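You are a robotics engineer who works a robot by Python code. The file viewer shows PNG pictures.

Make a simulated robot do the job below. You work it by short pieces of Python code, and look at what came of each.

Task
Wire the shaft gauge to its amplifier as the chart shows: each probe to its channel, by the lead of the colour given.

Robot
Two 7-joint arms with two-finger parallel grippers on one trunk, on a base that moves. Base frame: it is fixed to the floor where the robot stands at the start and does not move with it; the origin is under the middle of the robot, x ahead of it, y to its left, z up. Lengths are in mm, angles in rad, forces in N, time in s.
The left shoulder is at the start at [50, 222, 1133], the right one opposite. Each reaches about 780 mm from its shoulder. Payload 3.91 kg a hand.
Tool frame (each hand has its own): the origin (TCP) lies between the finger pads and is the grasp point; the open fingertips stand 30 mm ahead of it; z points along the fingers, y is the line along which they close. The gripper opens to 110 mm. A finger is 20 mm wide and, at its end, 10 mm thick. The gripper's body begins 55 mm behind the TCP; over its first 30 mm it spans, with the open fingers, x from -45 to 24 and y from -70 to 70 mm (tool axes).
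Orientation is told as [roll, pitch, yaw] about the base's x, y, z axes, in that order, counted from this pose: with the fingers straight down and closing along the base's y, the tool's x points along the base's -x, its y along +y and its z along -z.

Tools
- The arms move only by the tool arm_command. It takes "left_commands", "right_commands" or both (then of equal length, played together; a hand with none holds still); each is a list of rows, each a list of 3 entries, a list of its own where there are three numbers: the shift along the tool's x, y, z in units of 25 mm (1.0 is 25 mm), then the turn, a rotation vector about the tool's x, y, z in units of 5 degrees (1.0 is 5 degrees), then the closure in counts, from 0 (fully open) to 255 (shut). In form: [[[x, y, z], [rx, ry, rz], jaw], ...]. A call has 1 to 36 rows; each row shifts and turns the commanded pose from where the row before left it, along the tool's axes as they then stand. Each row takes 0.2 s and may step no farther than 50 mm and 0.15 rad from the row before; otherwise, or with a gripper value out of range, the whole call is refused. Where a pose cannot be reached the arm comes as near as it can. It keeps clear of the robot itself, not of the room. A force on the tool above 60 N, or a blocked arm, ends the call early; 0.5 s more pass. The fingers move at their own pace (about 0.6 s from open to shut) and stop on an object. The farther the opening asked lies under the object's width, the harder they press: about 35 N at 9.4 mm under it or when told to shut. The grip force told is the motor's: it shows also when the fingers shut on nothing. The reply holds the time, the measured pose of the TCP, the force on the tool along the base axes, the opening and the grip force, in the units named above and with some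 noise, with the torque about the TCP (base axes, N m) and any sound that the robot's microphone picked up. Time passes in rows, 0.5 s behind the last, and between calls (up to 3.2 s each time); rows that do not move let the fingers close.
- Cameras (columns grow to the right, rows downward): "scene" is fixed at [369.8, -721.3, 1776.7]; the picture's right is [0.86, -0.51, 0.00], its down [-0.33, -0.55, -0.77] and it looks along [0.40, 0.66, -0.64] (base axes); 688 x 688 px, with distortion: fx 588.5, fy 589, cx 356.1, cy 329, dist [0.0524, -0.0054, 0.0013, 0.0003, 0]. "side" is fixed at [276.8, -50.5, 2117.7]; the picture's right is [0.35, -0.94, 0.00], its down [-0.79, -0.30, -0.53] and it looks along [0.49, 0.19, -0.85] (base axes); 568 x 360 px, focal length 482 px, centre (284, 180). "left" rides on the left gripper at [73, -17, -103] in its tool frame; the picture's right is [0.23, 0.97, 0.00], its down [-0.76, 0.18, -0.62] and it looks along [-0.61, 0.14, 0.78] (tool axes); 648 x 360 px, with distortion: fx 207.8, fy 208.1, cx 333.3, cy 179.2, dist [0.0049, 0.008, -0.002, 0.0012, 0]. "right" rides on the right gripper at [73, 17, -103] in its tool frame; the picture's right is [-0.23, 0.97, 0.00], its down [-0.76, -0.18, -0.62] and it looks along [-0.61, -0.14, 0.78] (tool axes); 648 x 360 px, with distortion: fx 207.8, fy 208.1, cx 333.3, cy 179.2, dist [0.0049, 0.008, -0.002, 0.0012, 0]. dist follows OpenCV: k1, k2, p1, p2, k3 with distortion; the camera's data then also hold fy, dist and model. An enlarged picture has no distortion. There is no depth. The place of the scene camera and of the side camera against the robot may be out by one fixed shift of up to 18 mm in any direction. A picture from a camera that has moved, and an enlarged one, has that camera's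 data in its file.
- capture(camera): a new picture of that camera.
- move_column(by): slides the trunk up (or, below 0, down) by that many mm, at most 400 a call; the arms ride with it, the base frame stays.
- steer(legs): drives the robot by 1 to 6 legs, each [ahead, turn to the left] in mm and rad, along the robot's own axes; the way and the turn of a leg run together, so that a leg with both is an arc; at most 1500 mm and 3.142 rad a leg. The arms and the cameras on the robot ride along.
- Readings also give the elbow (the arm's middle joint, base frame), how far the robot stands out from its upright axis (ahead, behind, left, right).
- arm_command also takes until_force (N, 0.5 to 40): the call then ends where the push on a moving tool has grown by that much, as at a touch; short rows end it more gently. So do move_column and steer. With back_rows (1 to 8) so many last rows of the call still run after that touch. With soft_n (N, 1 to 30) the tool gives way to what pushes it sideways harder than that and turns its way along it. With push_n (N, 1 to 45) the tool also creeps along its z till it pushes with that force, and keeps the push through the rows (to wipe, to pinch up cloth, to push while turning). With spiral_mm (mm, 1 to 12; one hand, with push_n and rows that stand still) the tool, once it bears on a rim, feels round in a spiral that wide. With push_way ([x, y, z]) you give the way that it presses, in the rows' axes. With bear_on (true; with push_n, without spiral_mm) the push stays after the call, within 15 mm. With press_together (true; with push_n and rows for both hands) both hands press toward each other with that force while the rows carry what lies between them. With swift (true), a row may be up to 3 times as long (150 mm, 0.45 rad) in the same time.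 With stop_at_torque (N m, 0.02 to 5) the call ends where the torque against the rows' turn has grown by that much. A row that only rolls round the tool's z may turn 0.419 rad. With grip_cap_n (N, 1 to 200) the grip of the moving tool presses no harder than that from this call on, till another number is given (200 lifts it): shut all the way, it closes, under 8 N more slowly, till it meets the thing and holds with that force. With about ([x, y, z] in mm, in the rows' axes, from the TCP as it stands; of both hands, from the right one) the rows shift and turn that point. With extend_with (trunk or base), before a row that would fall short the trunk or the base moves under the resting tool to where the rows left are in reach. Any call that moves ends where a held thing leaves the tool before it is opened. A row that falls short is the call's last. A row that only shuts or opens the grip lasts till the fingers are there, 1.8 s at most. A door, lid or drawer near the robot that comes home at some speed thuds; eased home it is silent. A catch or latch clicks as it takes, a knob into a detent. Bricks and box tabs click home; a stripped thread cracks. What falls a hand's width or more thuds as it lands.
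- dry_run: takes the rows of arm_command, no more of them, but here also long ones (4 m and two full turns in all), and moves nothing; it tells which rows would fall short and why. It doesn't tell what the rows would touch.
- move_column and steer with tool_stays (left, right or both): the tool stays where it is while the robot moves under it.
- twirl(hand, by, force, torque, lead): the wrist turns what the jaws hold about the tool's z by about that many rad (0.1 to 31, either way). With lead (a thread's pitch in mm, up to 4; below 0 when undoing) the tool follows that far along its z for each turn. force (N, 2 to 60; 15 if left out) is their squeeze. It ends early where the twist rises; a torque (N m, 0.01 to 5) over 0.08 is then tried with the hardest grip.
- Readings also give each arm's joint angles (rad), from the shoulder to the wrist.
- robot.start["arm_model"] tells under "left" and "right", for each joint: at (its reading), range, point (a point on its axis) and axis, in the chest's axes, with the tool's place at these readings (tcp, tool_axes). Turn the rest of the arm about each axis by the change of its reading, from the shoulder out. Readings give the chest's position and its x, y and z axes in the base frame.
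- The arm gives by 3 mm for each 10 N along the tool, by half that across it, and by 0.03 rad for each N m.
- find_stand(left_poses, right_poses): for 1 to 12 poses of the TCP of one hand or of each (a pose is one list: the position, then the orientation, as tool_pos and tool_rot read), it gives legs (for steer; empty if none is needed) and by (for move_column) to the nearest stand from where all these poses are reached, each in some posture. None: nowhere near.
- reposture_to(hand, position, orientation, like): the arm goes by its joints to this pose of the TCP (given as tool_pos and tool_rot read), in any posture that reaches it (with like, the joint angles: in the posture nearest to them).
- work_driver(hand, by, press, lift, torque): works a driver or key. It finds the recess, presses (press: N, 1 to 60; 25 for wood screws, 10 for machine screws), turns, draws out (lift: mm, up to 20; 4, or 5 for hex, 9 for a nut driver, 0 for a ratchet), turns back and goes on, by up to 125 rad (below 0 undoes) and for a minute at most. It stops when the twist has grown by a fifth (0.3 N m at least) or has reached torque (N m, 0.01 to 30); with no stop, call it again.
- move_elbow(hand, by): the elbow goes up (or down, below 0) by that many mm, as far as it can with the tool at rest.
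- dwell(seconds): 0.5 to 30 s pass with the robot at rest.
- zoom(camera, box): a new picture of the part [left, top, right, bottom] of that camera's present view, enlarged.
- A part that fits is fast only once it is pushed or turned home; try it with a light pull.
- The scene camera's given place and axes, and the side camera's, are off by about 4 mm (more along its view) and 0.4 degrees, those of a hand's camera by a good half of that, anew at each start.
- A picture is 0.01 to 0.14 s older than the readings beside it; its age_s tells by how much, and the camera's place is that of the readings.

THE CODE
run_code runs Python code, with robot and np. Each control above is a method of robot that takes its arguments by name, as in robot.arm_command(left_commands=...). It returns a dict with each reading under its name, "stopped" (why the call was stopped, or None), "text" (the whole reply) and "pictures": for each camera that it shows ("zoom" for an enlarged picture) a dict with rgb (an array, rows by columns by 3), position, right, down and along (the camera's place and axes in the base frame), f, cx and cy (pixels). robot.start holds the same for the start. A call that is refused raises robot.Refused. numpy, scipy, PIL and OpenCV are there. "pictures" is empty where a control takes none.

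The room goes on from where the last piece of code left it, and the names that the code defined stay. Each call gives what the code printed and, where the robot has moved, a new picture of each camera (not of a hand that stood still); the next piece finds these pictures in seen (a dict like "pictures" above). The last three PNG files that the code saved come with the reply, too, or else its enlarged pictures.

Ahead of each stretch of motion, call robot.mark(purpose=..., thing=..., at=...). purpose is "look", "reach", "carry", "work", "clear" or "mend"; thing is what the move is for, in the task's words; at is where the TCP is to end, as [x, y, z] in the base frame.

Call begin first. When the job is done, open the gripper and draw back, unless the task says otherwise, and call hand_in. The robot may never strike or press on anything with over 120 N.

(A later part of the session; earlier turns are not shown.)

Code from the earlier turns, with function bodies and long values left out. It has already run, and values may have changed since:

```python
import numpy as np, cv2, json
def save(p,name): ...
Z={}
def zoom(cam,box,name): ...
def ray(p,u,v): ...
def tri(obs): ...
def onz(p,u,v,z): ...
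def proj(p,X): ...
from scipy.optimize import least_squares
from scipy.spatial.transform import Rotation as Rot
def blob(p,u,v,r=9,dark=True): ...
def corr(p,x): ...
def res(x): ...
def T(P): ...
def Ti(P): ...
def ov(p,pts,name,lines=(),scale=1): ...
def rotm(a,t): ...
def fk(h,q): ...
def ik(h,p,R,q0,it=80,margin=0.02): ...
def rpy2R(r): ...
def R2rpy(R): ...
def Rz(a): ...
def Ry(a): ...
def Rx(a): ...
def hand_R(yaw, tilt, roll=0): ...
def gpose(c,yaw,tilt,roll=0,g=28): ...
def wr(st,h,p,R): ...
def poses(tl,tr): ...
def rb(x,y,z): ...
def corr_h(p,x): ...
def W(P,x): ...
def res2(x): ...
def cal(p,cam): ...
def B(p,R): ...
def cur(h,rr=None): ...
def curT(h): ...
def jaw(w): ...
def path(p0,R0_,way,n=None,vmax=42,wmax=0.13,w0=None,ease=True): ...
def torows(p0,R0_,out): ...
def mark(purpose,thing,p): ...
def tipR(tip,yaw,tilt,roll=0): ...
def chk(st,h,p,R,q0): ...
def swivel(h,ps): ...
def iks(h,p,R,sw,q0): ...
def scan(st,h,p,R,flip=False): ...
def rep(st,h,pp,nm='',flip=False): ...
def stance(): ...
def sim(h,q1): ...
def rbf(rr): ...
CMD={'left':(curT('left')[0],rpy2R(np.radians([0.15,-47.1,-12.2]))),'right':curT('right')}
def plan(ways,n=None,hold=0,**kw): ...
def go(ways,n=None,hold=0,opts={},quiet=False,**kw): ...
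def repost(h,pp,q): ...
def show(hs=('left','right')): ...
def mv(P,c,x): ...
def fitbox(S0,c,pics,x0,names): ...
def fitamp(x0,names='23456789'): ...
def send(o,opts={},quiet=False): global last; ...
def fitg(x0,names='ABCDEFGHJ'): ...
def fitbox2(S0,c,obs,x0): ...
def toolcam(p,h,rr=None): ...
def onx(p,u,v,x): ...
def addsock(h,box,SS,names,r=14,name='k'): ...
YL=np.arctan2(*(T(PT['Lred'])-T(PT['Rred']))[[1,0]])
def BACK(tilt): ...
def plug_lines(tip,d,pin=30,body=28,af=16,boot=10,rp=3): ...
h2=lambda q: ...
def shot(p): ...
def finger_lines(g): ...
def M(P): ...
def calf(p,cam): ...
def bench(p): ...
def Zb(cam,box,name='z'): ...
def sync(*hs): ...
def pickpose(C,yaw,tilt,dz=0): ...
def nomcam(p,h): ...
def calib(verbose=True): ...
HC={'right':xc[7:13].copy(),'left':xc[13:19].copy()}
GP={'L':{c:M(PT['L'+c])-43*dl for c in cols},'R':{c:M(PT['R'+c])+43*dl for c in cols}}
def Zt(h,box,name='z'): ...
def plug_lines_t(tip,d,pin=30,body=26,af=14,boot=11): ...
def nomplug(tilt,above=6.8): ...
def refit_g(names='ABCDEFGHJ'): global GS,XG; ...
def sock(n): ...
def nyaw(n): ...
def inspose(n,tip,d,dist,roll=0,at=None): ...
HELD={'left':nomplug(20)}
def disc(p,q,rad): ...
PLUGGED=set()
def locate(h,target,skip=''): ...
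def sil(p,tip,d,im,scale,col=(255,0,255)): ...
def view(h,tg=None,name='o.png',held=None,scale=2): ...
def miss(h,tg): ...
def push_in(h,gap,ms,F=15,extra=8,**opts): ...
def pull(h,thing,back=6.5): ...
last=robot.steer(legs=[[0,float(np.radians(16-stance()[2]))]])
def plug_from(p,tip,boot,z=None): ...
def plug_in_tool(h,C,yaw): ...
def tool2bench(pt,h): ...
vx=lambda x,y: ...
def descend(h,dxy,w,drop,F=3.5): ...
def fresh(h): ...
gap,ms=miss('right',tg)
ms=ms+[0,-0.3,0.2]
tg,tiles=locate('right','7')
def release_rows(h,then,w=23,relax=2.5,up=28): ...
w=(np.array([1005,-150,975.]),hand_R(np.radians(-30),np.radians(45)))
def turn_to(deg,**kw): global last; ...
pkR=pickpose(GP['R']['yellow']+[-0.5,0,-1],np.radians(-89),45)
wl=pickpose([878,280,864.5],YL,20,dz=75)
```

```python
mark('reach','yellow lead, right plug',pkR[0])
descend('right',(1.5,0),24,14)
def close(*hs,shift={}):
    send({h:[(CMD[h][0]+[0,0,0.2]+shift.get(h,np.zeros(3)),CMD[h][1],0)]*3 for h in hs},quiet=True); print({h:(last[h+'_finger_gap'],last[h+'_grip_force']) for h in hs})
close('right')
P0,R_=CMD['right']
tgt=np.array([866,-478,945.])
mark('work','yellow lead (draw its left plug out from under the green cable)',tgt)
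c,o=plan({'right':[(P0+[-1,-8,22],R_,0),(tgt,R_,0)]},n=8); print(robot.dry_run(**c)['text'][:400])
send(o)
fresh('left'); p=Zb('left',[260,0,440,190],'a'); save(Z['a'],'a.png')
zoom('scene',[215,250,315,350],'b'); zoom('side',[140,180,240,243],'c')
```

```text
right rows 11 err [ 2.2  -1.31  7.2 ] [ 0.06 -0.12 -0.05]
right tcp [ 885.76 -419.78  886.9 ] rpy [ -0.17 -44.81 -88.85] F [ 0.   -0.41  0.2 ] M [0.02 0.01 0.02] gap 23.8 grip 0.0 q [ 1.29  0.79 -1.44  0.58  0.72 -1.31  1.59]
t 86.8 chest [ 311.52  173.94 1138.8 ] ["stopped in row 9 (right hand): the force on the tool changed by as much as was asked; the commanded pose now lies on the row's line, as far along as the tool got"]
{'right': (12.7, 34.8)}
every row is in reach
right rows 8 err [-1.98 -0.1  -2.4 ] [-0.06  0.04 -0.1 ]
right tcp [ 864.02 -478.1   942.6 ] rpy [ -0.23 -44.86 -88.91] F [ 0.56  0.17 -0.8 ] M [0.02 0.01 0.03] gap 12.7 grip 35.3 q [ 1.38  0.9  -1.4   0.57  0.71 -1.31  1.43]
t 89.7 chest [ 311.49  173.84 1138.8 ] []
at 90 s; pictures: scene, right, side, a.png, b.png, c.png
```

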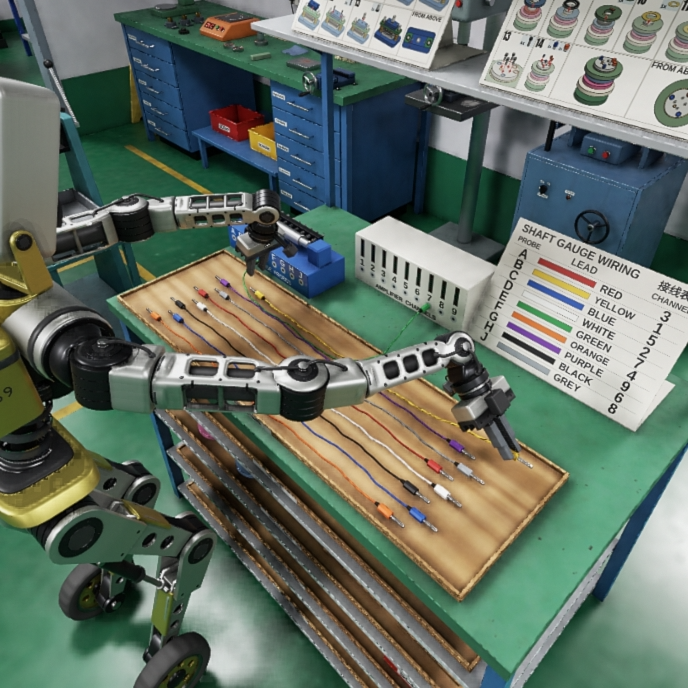

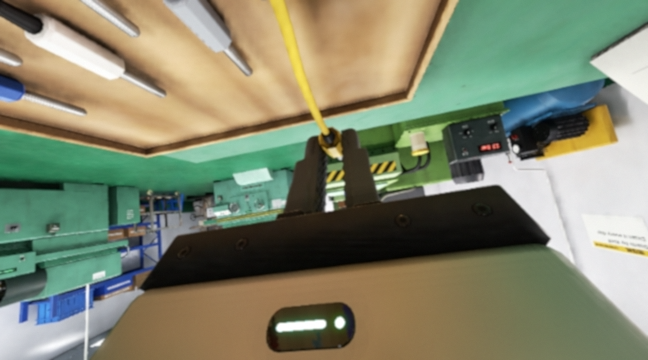

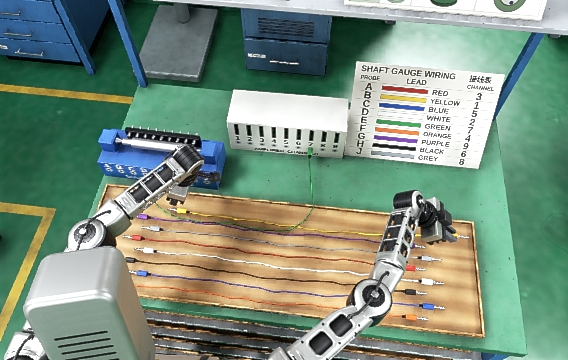

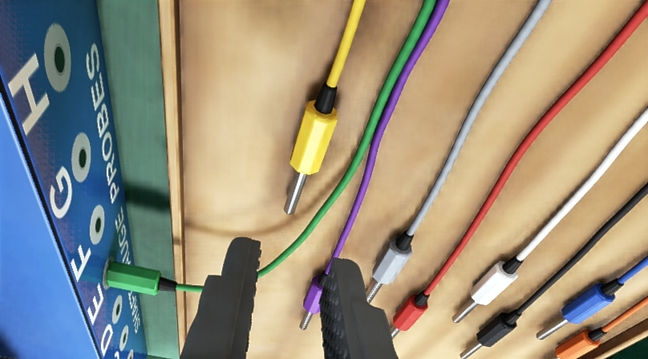

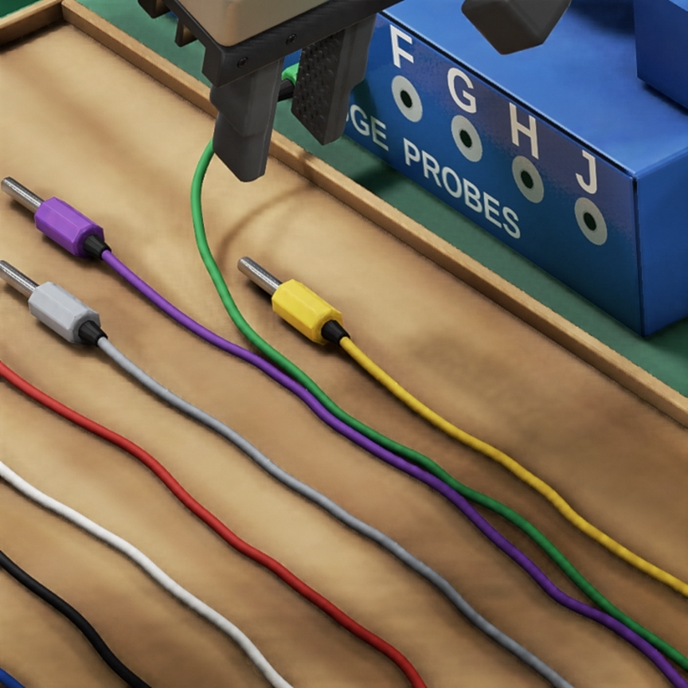

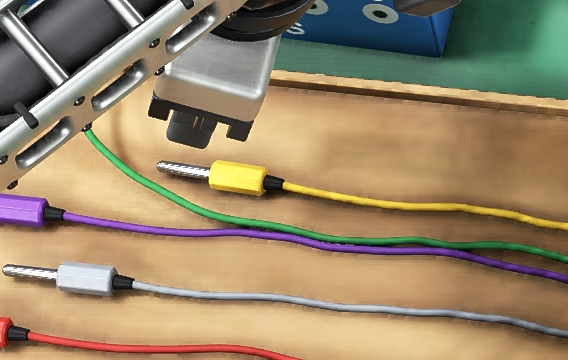

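```python
ZP=864.7
pa,pb=bench(calf(Z['b'],'scene')),bench(calf(Z['c'],'side'))
c1,y1=plug_from(pa,(241,262),(342,339)); c2,y2=plug_from(pb,(158,165),(282,184))
print('green',[onz(pb,*q,860) for q in [(200,212),(240,221),(270,225)]])
CY,YY=(c1+c2)/2,(y1+y2)/2
pk=pickpose(CY,YY,20); print(pk[0])
mark('reach','yellow lead, left plug',pk[0]); sync('left')
c,o=plan({'left':[(pk[0]+[0,0,14],pk[1],21)]},n=5); print(robot.dry_run(**c)['text'][:300]); send(o)
fresh('left'); view('left',held=plug_in_tool('left',CY,YY))
```

```text
centre [876.72 272.6  864.7 ] yaw 87.7 len 66.2
centre [877.19 272.87 864.7 ] yaw 87.5 len 66.6
green [array([857.2 , 288.53, 860.  ]), array([854.68, 266.8 , 860.  ]), array([854.35, 250.91, 860.  ])]
[876.56 263.08 890.31]
every row is in reach
left rows 5 err [-0.36 -2.47 -1.41] [-0.18 -0.21 -0.19]
left tcp [876.2  260.61 902.9 ] rpy [ -0.23 -19.82  87.51] F [-0.12  0.34  0.6 ] M [ 0.02 -0.01  0.  ] gap 20.9 grip 0.1 q [ 1.44 -0.12 -1.52  0.65  1.17 -1.72  2.22]
t 91.3 chest [ 311.61  173.91 1138.8 ] []
at 91 s; pictures: scene, left, side, o.png
```

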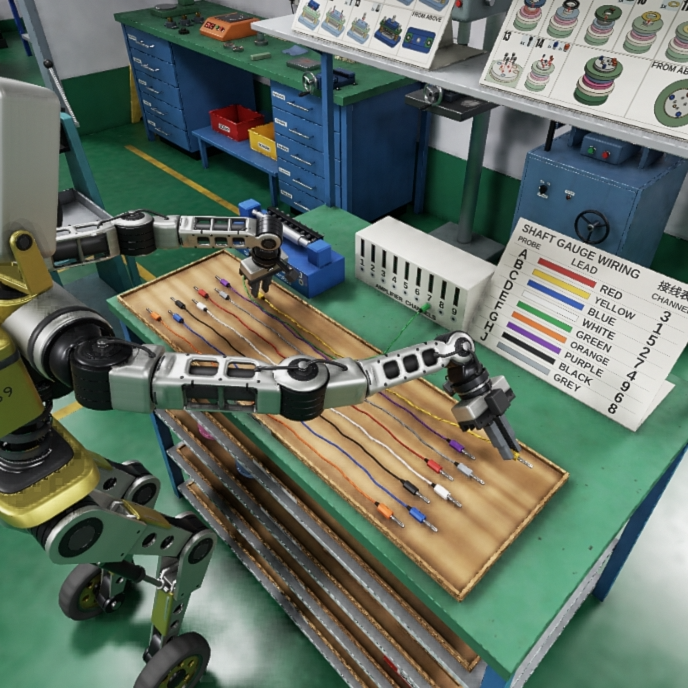

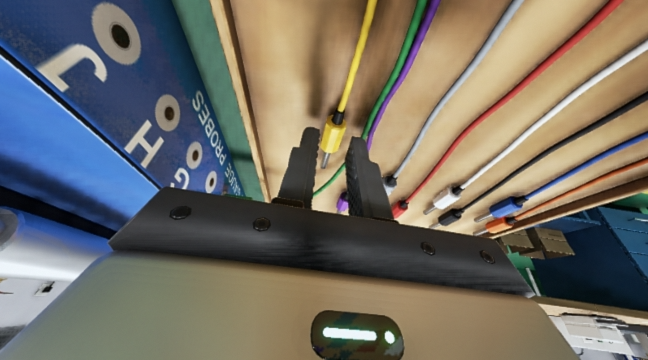

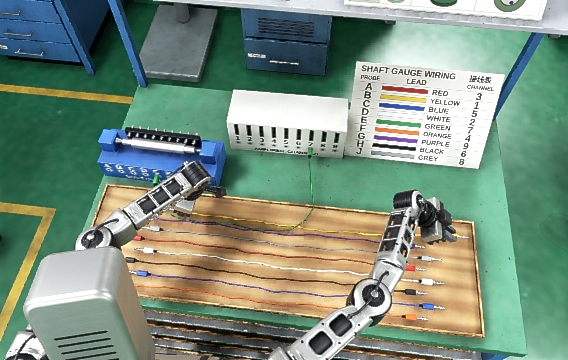

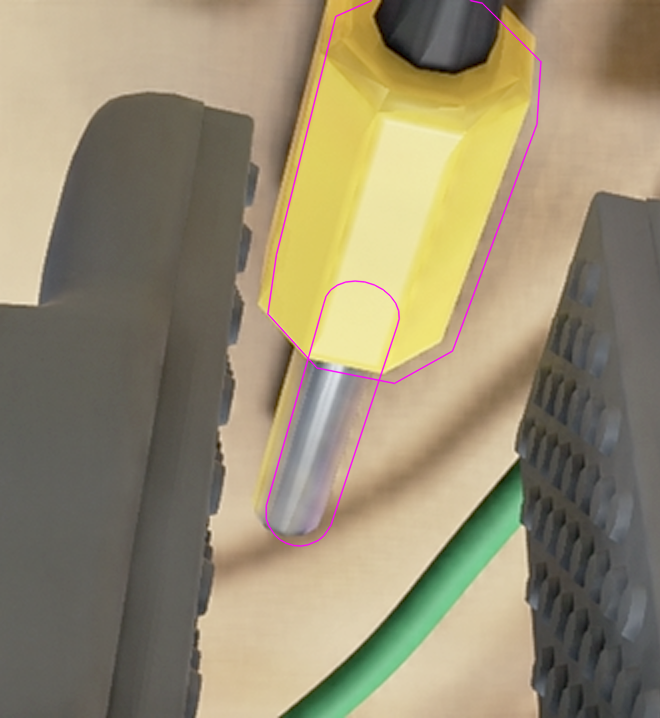

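```python
mark('reach','yellow lead, left plug',pk[0])
descend('left',(2.2,1.5),20,14.5)
close('left',shift={'left':np.array([-0.5,0,0])})
HELD['left']=nomplug(20)
fresh('left'); view('left')
```

```text
left rows 11 err [-0.27 -0.32  6.1 ] [0. 0. 0.]
left tcp [878.14 261.79 889.5 ] rpy [ -0.23 -19.82  87.51] F [ 0.08 -0.95 -0.3 ] M [-0.01 -0.02  0.01] gap 19.6 grip 0.1 q [ 1.42 -0.13 -1.52  0.61  1.15 -1.69  2.2 ]
t 93.6 chest [ 311.61  173.91 1138.8 ] ["stopped in row 9 (left hand): the force on the tool changed by as much as was asked; the commanded pose now lies on the row's line, as far along as the tool got"]
{'left': (12.7, 35.7)}
at 95 s; pictures: scene, left, side, o.png
```

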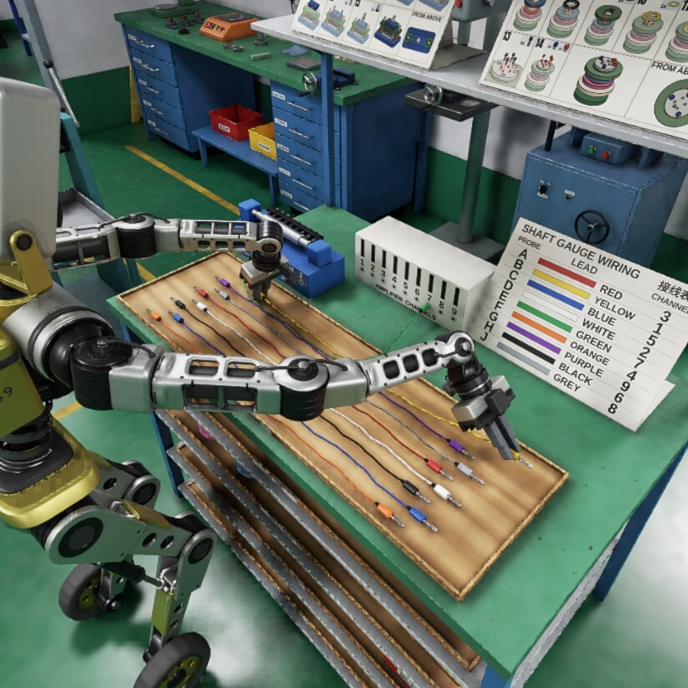

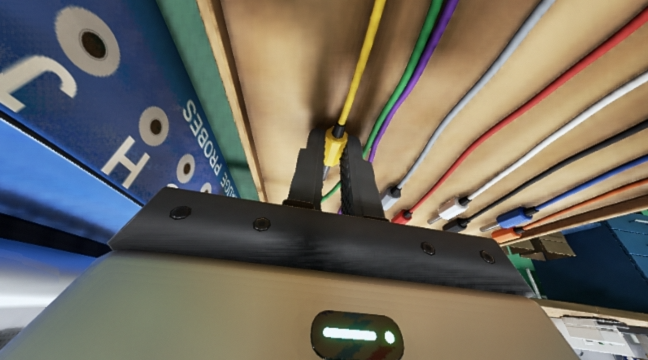

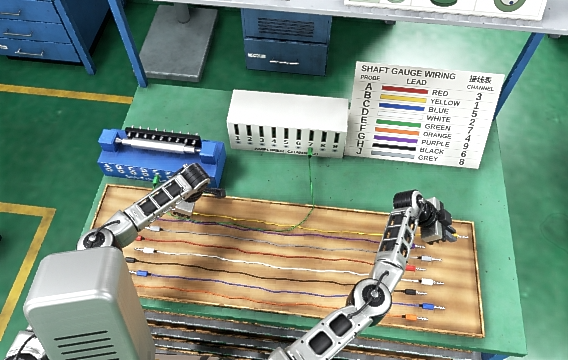

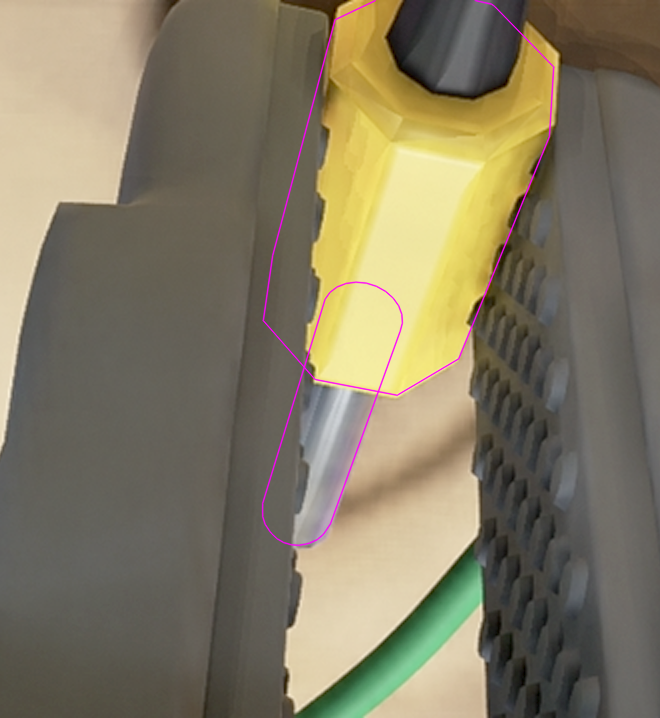

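```python
def bootpos(h,P,R):
    tip,d=HELD[h]; return P+R@(tip-d*100)
def span(o):
    return np.array([np.linalg.norm(bootpos('left',*a[:2])-bootpos('right',*b[:2]))+66 for a,b in zip(o['left'],o['right'])]).round()
sync('left','right')
pre=inspose('B',*HELD['left'],12)
PL,RL=CMD['left']; PR,RR=CMD['right']
hR=lambda y,t,r=0:hand_R(np.radians(y),np.radians(t),np.radians(r))
c,o=plan({'left':[(PL+[0,0,35],RL,0),(np.array([885,350,955.]),hR(65,20),0),(np.array([898,455,945.]),hR(22,20),0),(*pre,0)],
          'right':[(np.array([885,-380,965.]),hR(-82,45),0),(np.array([925,-230,975.]),hR(-62,45),0),(np.array([965,-110,965.]),hR(-45,45),0)]})
print(span(o),np.linalg.norm(bootpos('left',PL,RL)-bootpos('right',PR,RR))+66); print(robot.dry_run(**c)['text'][:300])
mark('carry','yellow lead, left plug to probe B',pre[0])
send(o)
fresh('left'); tg,tiles=locate('left','B'); miss('left',tg); view('left',tg)
```

```text
[709. 688. 690. 700. 701. 698. 695. 691. 686. 679. 671. 661. 651. 642. 638.] 723.7170245830184
every row is in reach
left rows 15 err [-0.94  0.76 -0.84] [0.11 0.17 0.21]
right rows 15 err [-2.65  0.82 -1.4 ] [-0.11 -0.11 -0.25]
left tcp [908.82 481.44 914.8 ] rpy [  0.11 -19.82  -1.07] F [-0.85 -0.52 -0.4 ] M [0.03 0.02 0.  ] gap 12.8 grip 35.6 q [ 1.44  0.68 -1.48  1.2   1.32 -1.22  0.46]
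right tcp [ 962.35 -109.18  963.6 ] rpy [  0.   -45.15 -45.25] F [-0.2   0.87  0.  ] M [0.02 0.01 0.01] gap 12.6 grip 35.3 q [ 1.41  0.64 -1.43  1.28  0.65 -1.52  1.52]
t 97.9 chest [ 311.01  173.96 1136.9 ] []
left sockets used HGFDC shift(bench) [1.02 0.24 0.34] sd [0.51 0.18 0.32] res [0.5 0.4 0.6 0.3 0.1]
gap 14.04 miss [-0.01 -0.78  1.39]
at 98 s; pictures: scene, right, left, side, o.png
```

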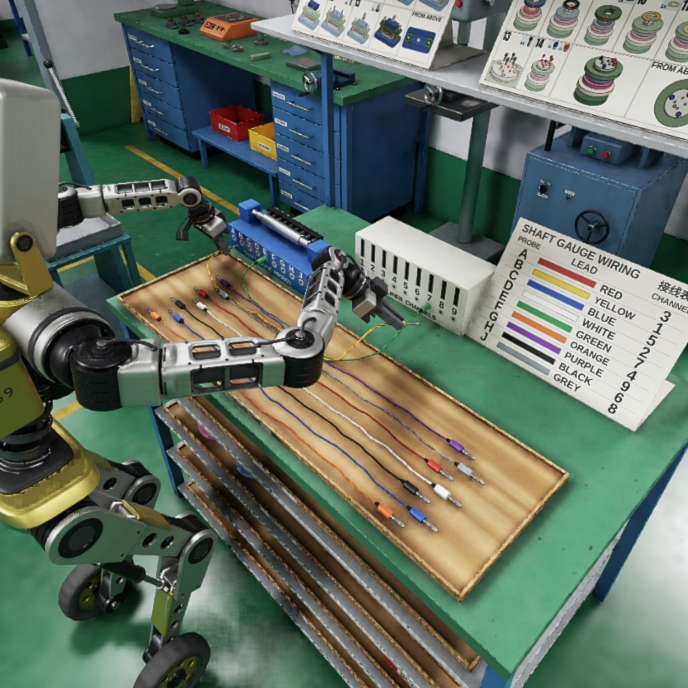

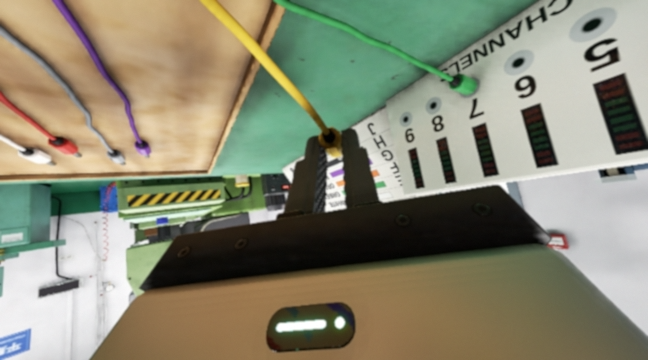

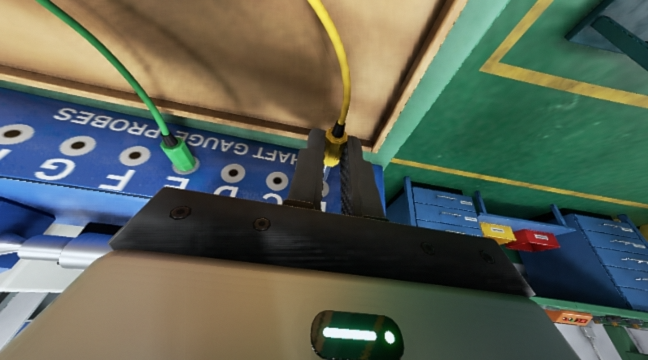

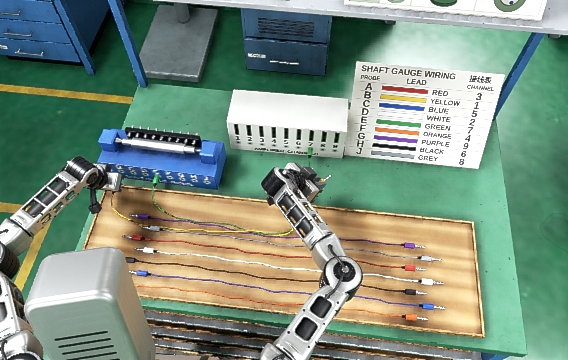

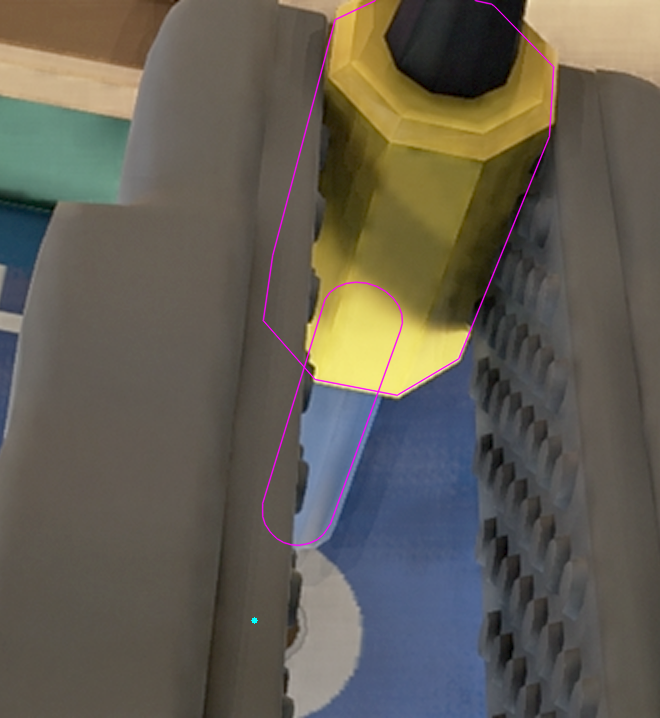

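```python
def insert(h,n,thing,tg,adj=(0,0,0),F=25,roll=None):
    gap,ms=miss(h,tg); ms=ms+np.array(adj,float)
    mark('work',thing,curT(h)[0]+[gap+30,0,0])
    push_in(h,gap,ms,F=F,extra=20); snap='snap' in last['text']
    fresh(h); t2,_=locate(h,n); g2,_=miss(h,t2)
    if not(snap and g2<-28.5): print('NOT HOME'); view(h); return False
    f0=-T(last[h+'_wrist_force'])[0]
    f,m=pull(h,thing,back=float(np.clip((f0+6)*0.36,2.5,6)))
    fresh(h); t3,_=locate(h,n); g3,_=miss(h,t3)
    ok=g3<-28.5 and f>2
    if ok: PLUGGED.add(n)
    print('HOLDS' if ok else 'CHECK'); return ok
insert('left','B','yellow lead, left plug into probe B',tg,adj=(0,-0.25,-0.15))
zoom('scene',[180,235,330,385],'a'); zoom('side',[80,160,280,286],'b')
```

```text
gap 14.04 miss [-0.01 -0.78  1.39]
left rows 14 err [-21.31  -0.34   0.96] [0.35 1.14 0.06]
left tcp [951.53 478.91 916.8 ] rpy [  0.46 -18.68  -1.13] F [-7.52  0.38  2.1 ] M [-0.    0.11 -0.01] gap 12.7 grip 35.2 q [ 1.45  0.47 -1.45  0.82  1.35 -1.23  0.27]
t 101.1 chest [ 311.39  174.28 1136.6 ] ['heard: snap', "stopped in row 13 (left hand): the force on the tool changed by as much as was asked; the commanded pose now lies on the row's line, as far along as the tool got"]
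depth 28.7 lateral [-0.02 -0.73  0.89]
left sockets used GFDC shift(bench) [-0.07 -0.49 -0.06] sd [0.42 0.15 0.34] res [0.3 0.6 0.1 0.1]
gap -29.26 miss [-0.01  0.07 -0.68]
pull: force before -7.6 after 2.7 moved 0.4 None []
left sockets used GFDC shift(bench) [ 0.81 -1.14 -0.52] sd [0.42 0.15 0.34] res [0.3 0.5 0.  0.2]
gap -29.33 miss [ 0.    0.1  -0.25]
HOLDS
at 102 s; pictures: scene, left, side, a.png, b.png
```

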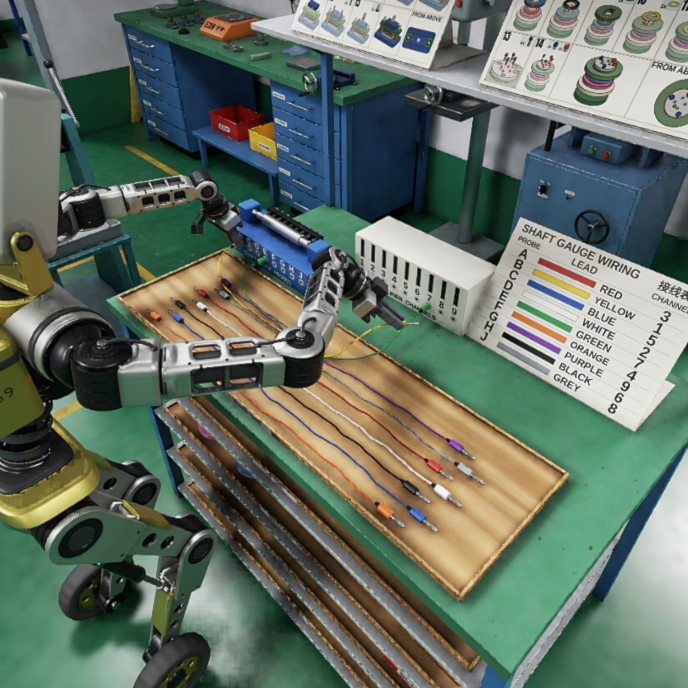

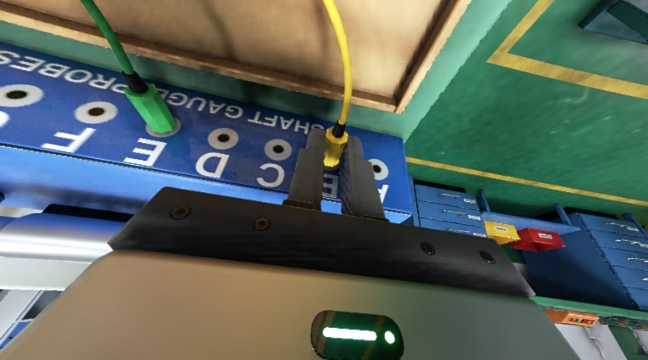

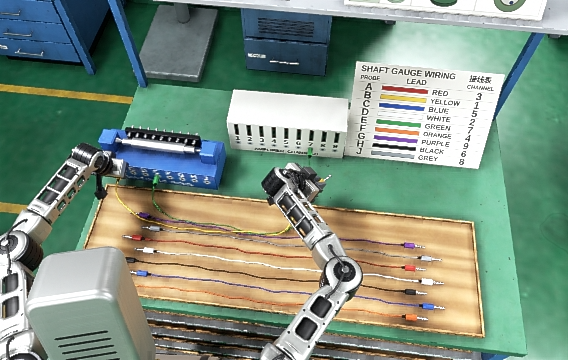

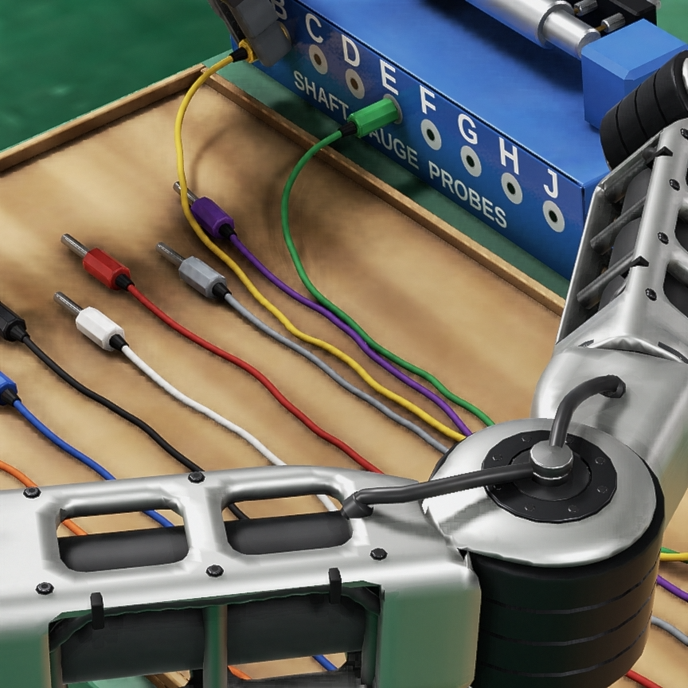

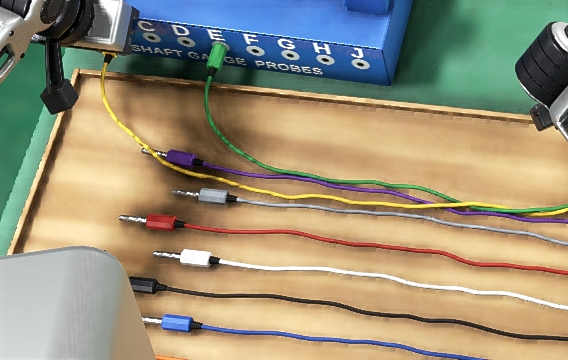

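```python
def boxpts(lo,hi,n=(4,7,3)): return np.stack(np.meshgrid(*[np.linspace(a,b,k) for a,b,k in zip(lo,hi,n)]),-1).reshape(-1,3)
def handpts(h,w):
    s=-17 if h=='left' else 17; g=max(w,13)/2
    return dict(body=np.r_[boxpts((-45,-62,-85),(24,62,-55),(6,13,3)),boxpts((-60,-58,-130),(30,58,-85),(5,7,3))],cam=boxpts((55,s-20,-132),(98,s+20,-90),(3,3,3)),
        fing=np.r_[boxpts((-10,g,5),(10,g+10,30),(3,2,5)),boxpts((-10,-g-10,5),(10,-g,30),(3,2,5)),boxpts((-11,g,-55),(11,g+16,6),(3,2,7)),boxpts((-11,-g-16,-55),(11,-g,6),(3,2,7))])
def obst():
    O={}; yg=nyaw('A'); ya=nyaw('1'); g=(sock('A')+sock('J'))/2; a=sock('5')
    O['gauge']=(g,yg,(0,-180,-41),(130,180,35)); O['blockR']=(g,yg,(41,-174,35),(93,-128,90)); O['blockL']=(g,yg,(41,128,35),(93,174,90)); O['shaft']=(g,yg,(50,-130,35),(118,130,80))
    O['amp']=(a,ya,(0,-179,-40),(130,179,98)); O['chart']=(np.array([1145,-192,850.]),0,(0,-420,0),(160,0,260))
    for n in PLUGGED: O['plug'+n]=(sock(n),nyaw(n),(-37,-7.5,-7.5),(0,7.5,7.5))
    return O
def clear(h,rows,skip=()):
    O=obst(); best={}
    for i,(P,R,w) in enumerate(rows):
        for part,pts in handpts(h,w).items():
            X=P+pts@R.T
            for k,(c,yw,lo,hi) in O.items():
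                if k in skip: continue
                Y=(X-c)@Rz(yw); d=np.linalg.norm(np.maximum(0,np.maximum(np.array(lo)-Y,Y-np.array(hi))),axis=1).min()
                if d<best.get((part,k),(15,))[0]: best[(part,k)]=(round(d,1),i)
            z=X[:,2].min()-857
            if z<best.get((part,'floor'),(15,))[0]: best[(part,'floor')]=(round(z,1),i)
    print(h,'near:',{a+'/'+b:(float(v[0]),v[1]) for (a,b),v in best.items()})
w=(np.array([885,400,985.]),hR(35,32))
rows=release_rows('left',[(*w,26)]); clear('left',rows,skip=('plugB',))
mark('clear','yellow plug in probe B',w[0]); send({'left':rows})
pre=inspose('1',*HELD['right'],12,roll=32)
mark('carry','yellow lead, right plug to channel 1',pre[0])
turn_to(16)
print(CMD['right'][0])
c,o=plan({'right':[(np.array([1035,95,940.]),hR(-10,45,22),0),(*pre,0)]}); clear('right',o['right']); print(robot.dry_run(**c)['text'][:300])
clear('right',[(*inspose('1',*HELD['right'],d,roll=32),23) for d in (12,0,-15,-30)])
```

```text
left near: {'fing/gauge': (6.1, 1)}
left rows 10 err [ 0.76  0.7  -1.6 ] [-0.19 -1.15  0.08]
left tcp [885.76 400.7  983.4 ] rpy [ -0.97 -32.83  35.6 ] F [-0.18  0.97  0.2 ] M [-0.01  0.02  0.  ] gap 25.0 grip 0.0 q [ 1.57  0.53 -1.54  1.49  1.   -1.54  1.49]
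t 104.4 chest [ 311.61  174.33 1134.  ] []
[ 311.7  173.9   15.7 1134. ] None
[1007.72   26.25  964.9 ]
right near: {}
every row is in reach
right near: {'fing/gauge': (13.7, 2), 'body/blockR': (13.8, 3), 'fing/amp': (2.9, 3)}
at 106 s; pictures: scene, right, left, side
```

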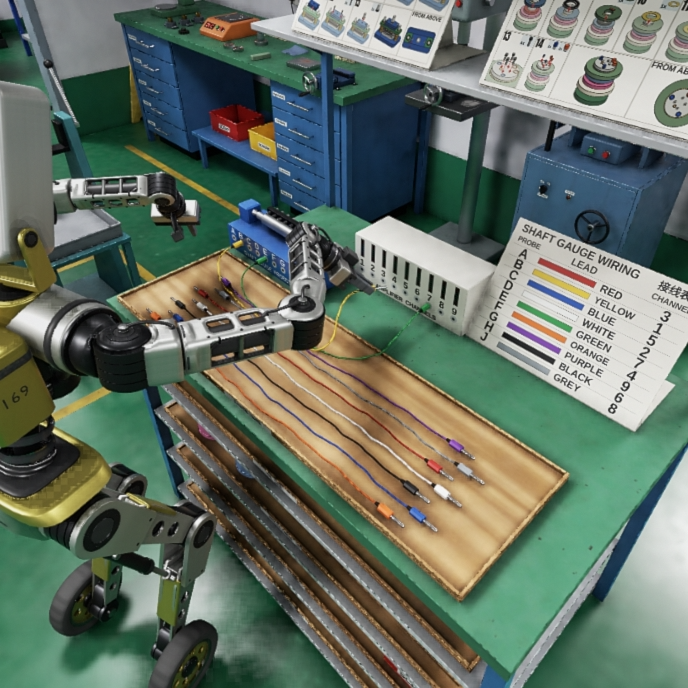

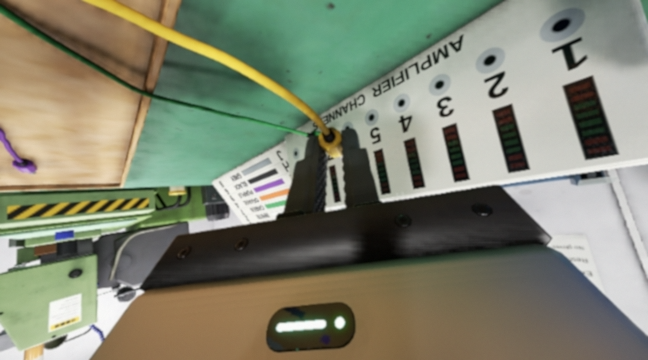

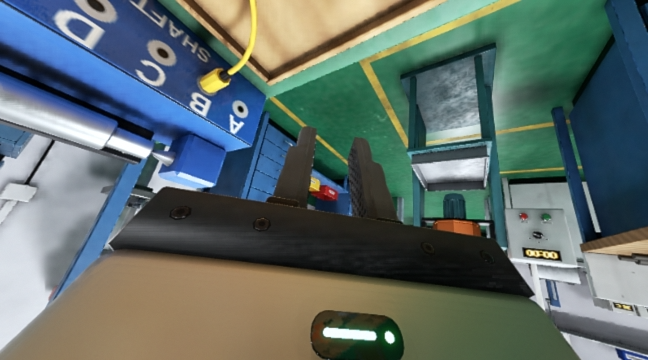

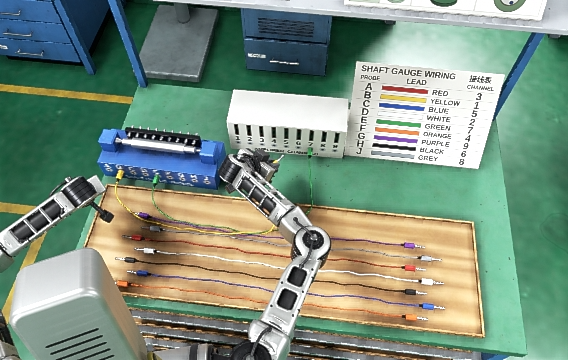

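```python
mark('carry','yellow lead, right plug to channel 1',pre[0])
send(o)
fresh('right'); tg,tiles=locate('right','1'); miss('right',tg); view('right',tg)
```

```text
right rows 8 err [-0.79 -1.75 -0.33] [-0.05 -0.03 -0.21]
right tcp [1053.46  133.49  907.8 ] rpy [ 41.42 -36.9  -27.49] F [-0.29  0.07 -0.2 ] M [-0.02 -0.01  0.03] gap 12.6 grip 35.1 q [ 1.22  0.63 -1.31  1.1   0.96 -0.6   1.14]
t 107.6 chest [ 311.61  174.33 1133.7 ] []
right sockets used  shift(bench) [0. 0. 0.] sd [2. 2. 2.] res []
gap 12.75 miss [-0.01  2.03  0.3 ]
at 108 s; pictures: scene, right, side, o.png
```

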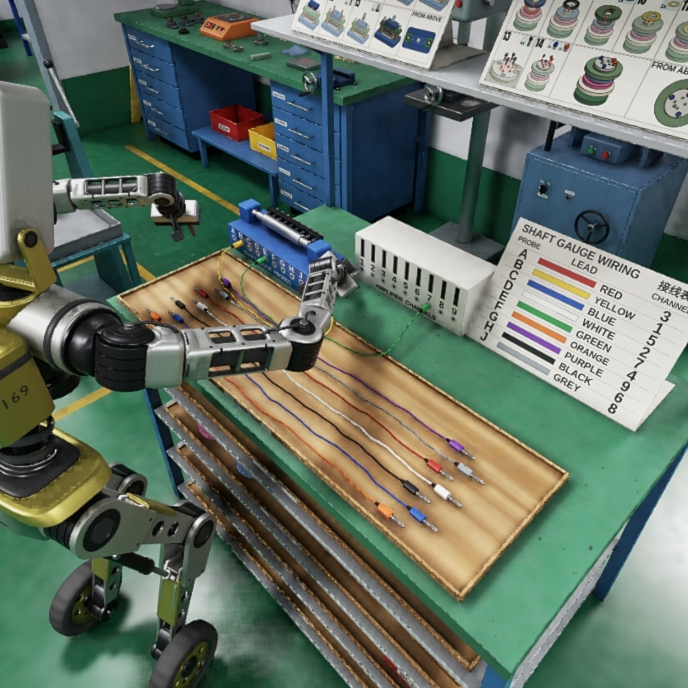

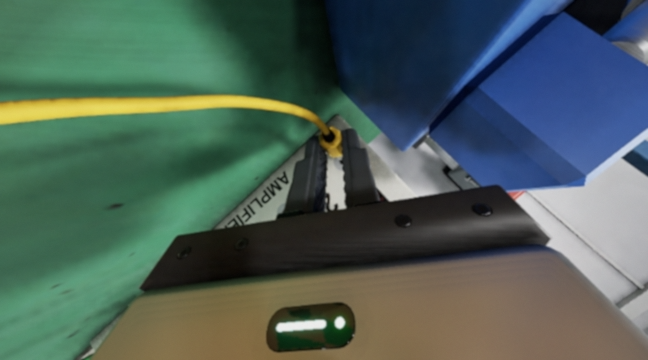

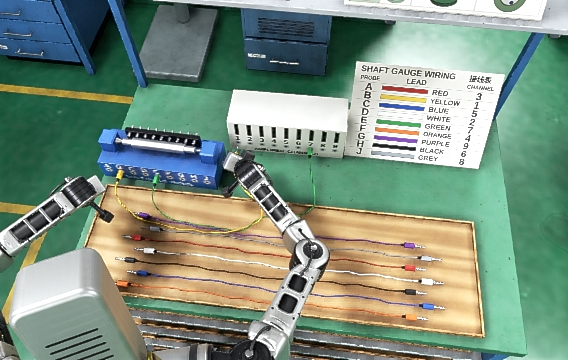

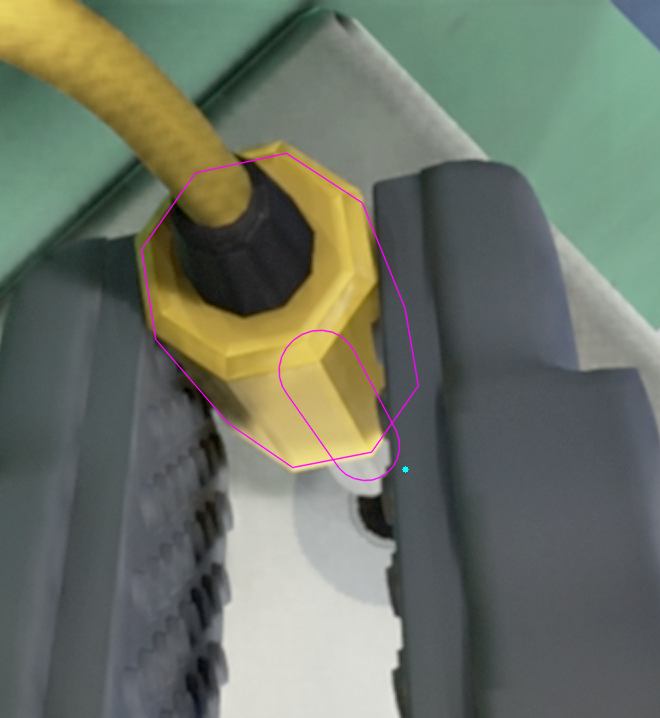

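```python
pv=corr_h(nomcam(Z['z'],'right'),HC['right'])
def model_pts(tip,d):
    s=np.array([0,1.,0]); s=s-d*(s@d); s/=np.linalg.norm(s); w=np.cross(d,s); r=7/np.cos(np.pi/8)
    ring=lambda a,r,n,ph=0:[tip-d*a+r*(np.cos(t)*s+np.sin(t)*w) for t in ph+np.arange(n)*2*np.pi/n]
    return ring(30,2.9,24)+sum([ring(2.9-2.9*np.sin(e),2.9*np.cos(e),24) for e in np.linspace(0,1.5,6)],[]), ring(30,r-1,8,np.pi/8)+ring(31,r,8,np.pi/8)+ring(55,r,8,np.pi/8)+ring(56,r-1,8,np.pi/8)
def fit_held(h,pv,pin=None,front=None,rear=None,nom=None):
    tip0,d0=nom or HELD[h]; up=np.cross([0,1.,0],d0); up*=-np.sign(up[2])
    def mk(x):
        d=d0*np.cos(x[1])+up*np.sin(x[1]); return tip0-45*d0+up*x[0]+d0*x[2]+45*d,d
    def f(x):
        a,b=model_pts(*mk(x)); A=(proj(pv,a)+.5)*2-.5; Bq=(proj(pv,b)+.5)*2-.5; r=[x[0]/1.0,x[1]/0.05,x[2]/1.0]
        if pin: r.append((A[:,1].max()-pin)/2)
        if front: r.append((Bq[:,1].max()-front)/2)
        if rear: r.append((Bq[:,1].min()-rear)/2)
        return r
    s=least_squares(f,np.zeros(3),x_scale=[1,.02,1]); print('held: up',s.x[0].round(2),'pitch',np.degrees(s.x[1]).round(1),'along',s.x[2].round(2),'res',s.fun[3:]); return mk(s.x)
def target_px(h,pv,n,q):
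    P,R=curT(h); t0=R.T@(sock(n)-P); yw=nyaw(n); nn=R.T@np.array([np.cos(yw),np.sin(yw),0]); o_,d_=ray(pv,*vx(*q)); return o_+d_*((t0-o_)@nn)/(d_@nn)
HELD['right']=fit_held('right',pv,pin=496,front=471,rear=142,nom=nomplug(45))
tg=target_px('right',pv,'1',(394.5,502)); miss('right',tg); view('right',tg)
P,R=curT('right'); print(R@HELD['right'][1],np.degrees(nyaw('1')))
```

```text
held: up -0.2 pitch 2.3 along -0.45 res [ 0.19 -0.53  0.35]
gap 13.25 miss [0.   0.39 0.1 ]
[ 1.   -0.01  0.04] 0.6182128274783157
at 108 s; pictures: o.png
```

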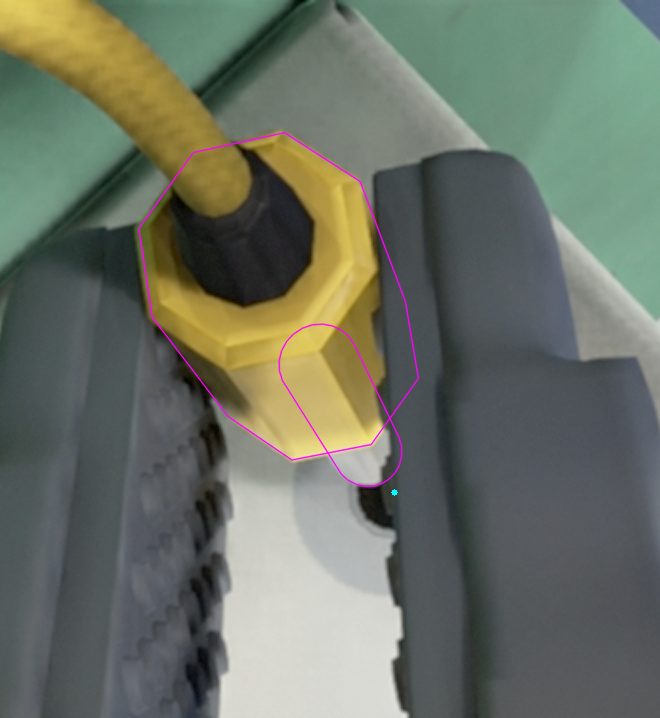

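```python
def axis(n): yw=nyaw(n); return np.array([np.cos(yw),np.sin(yw),0])
def push_in(h,n,tg,adj=(0,0,0),F=25,extra=20):
    sync(h); P,R=CMD[h]; tip,d=HELD[h]; S_=P+R@tg+np.array(adj,float); a=axis(n); v=np.cross(R@d,a)
    Rn=Rot.from_rotvec(v).as_matrix()@R; gap=(S_-P-R@tip)@a
    ss=[-gap*0.6,-gap*0.25,-1]+list(np.arange(3,30+extra,4.5))+[30+extra]
    rows=[(S_+a*s-Rn@tip,Rn,0) for s in ss]
    send({h:rows},dict(until_force=F),quiet=True); P2,R2=curT(h); e=P2+R2@tip-S_; dep=e@a
    print('depth',dep.round(1),'lateral',e-a*dep,'F',T(last[h+'_wrist_force']),'q4',last[h+'_joint angles'][3],[l[:60] for l in last['text'].split('\n') if l.startswith(('heard','stopped')) or 'short' in l]); return dep
def depth_cam(h,n):
    fresh(h); t2,_=locate(h,n); P,R=curT(h); return -(R@(t2-HELD[h][0]))@axis(n)
def insert(h,n,thing,tg,adj=(0,0,0),F=25):
    mark('work',thing,inspose(n,*HELD[h],-30)[0])
    dep=push_in(h,n,tg,adj,F); snap='snap' in last['text']; g2=depth_cam(h,n); print('camera depth',g2.round(1))
    if not(snap and g2>27.5): print('NOT HOME'); view(h); return False
    f0=-T(last[h+'_wrist_force'])[0]
    f,m=pull(h,thing,back=float(np.clip((f0+7)*0.38,3,6.5))); g3=depth_cam(h,n); print('camera depth',g3.round(1))
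    ok=g3>27.5 and f>2
    if ok: PLUGGED.add(n)
    print('HOLDS' if ok else 'CHECK'); return ok
insert('right','1','yellow lead, right plug into channel 1',tg,F=24)
view('right')
zoom('scene',[180,235,330,385],'a'); zoom('side',[80,160,280,286],'b')
```

```text
depth 32.5 lateral [-0.04  3.56 -1.96] F [ 4.04  1.8  -1.6 ] q4 0.639 ['heard: snap', 'stopped in row 13 (right hand): the force on the tool change']
right sockets used 3 shift(bench) [0.56 0.72 0.87] sd [1.83 0.77 0.64] res [0.]
camera depth 31.9
pull: force before 4.1 after 8.9 moved -0.2 None []
right sockets used 3 shift(bench) [0.57 0.89 0.72] sd [1.83 0.77 0.64] res [0.]
camera depth 31.8
HOLDS
at 112 s; pictures: scene, right, side, o.png, a.png, b.png
```

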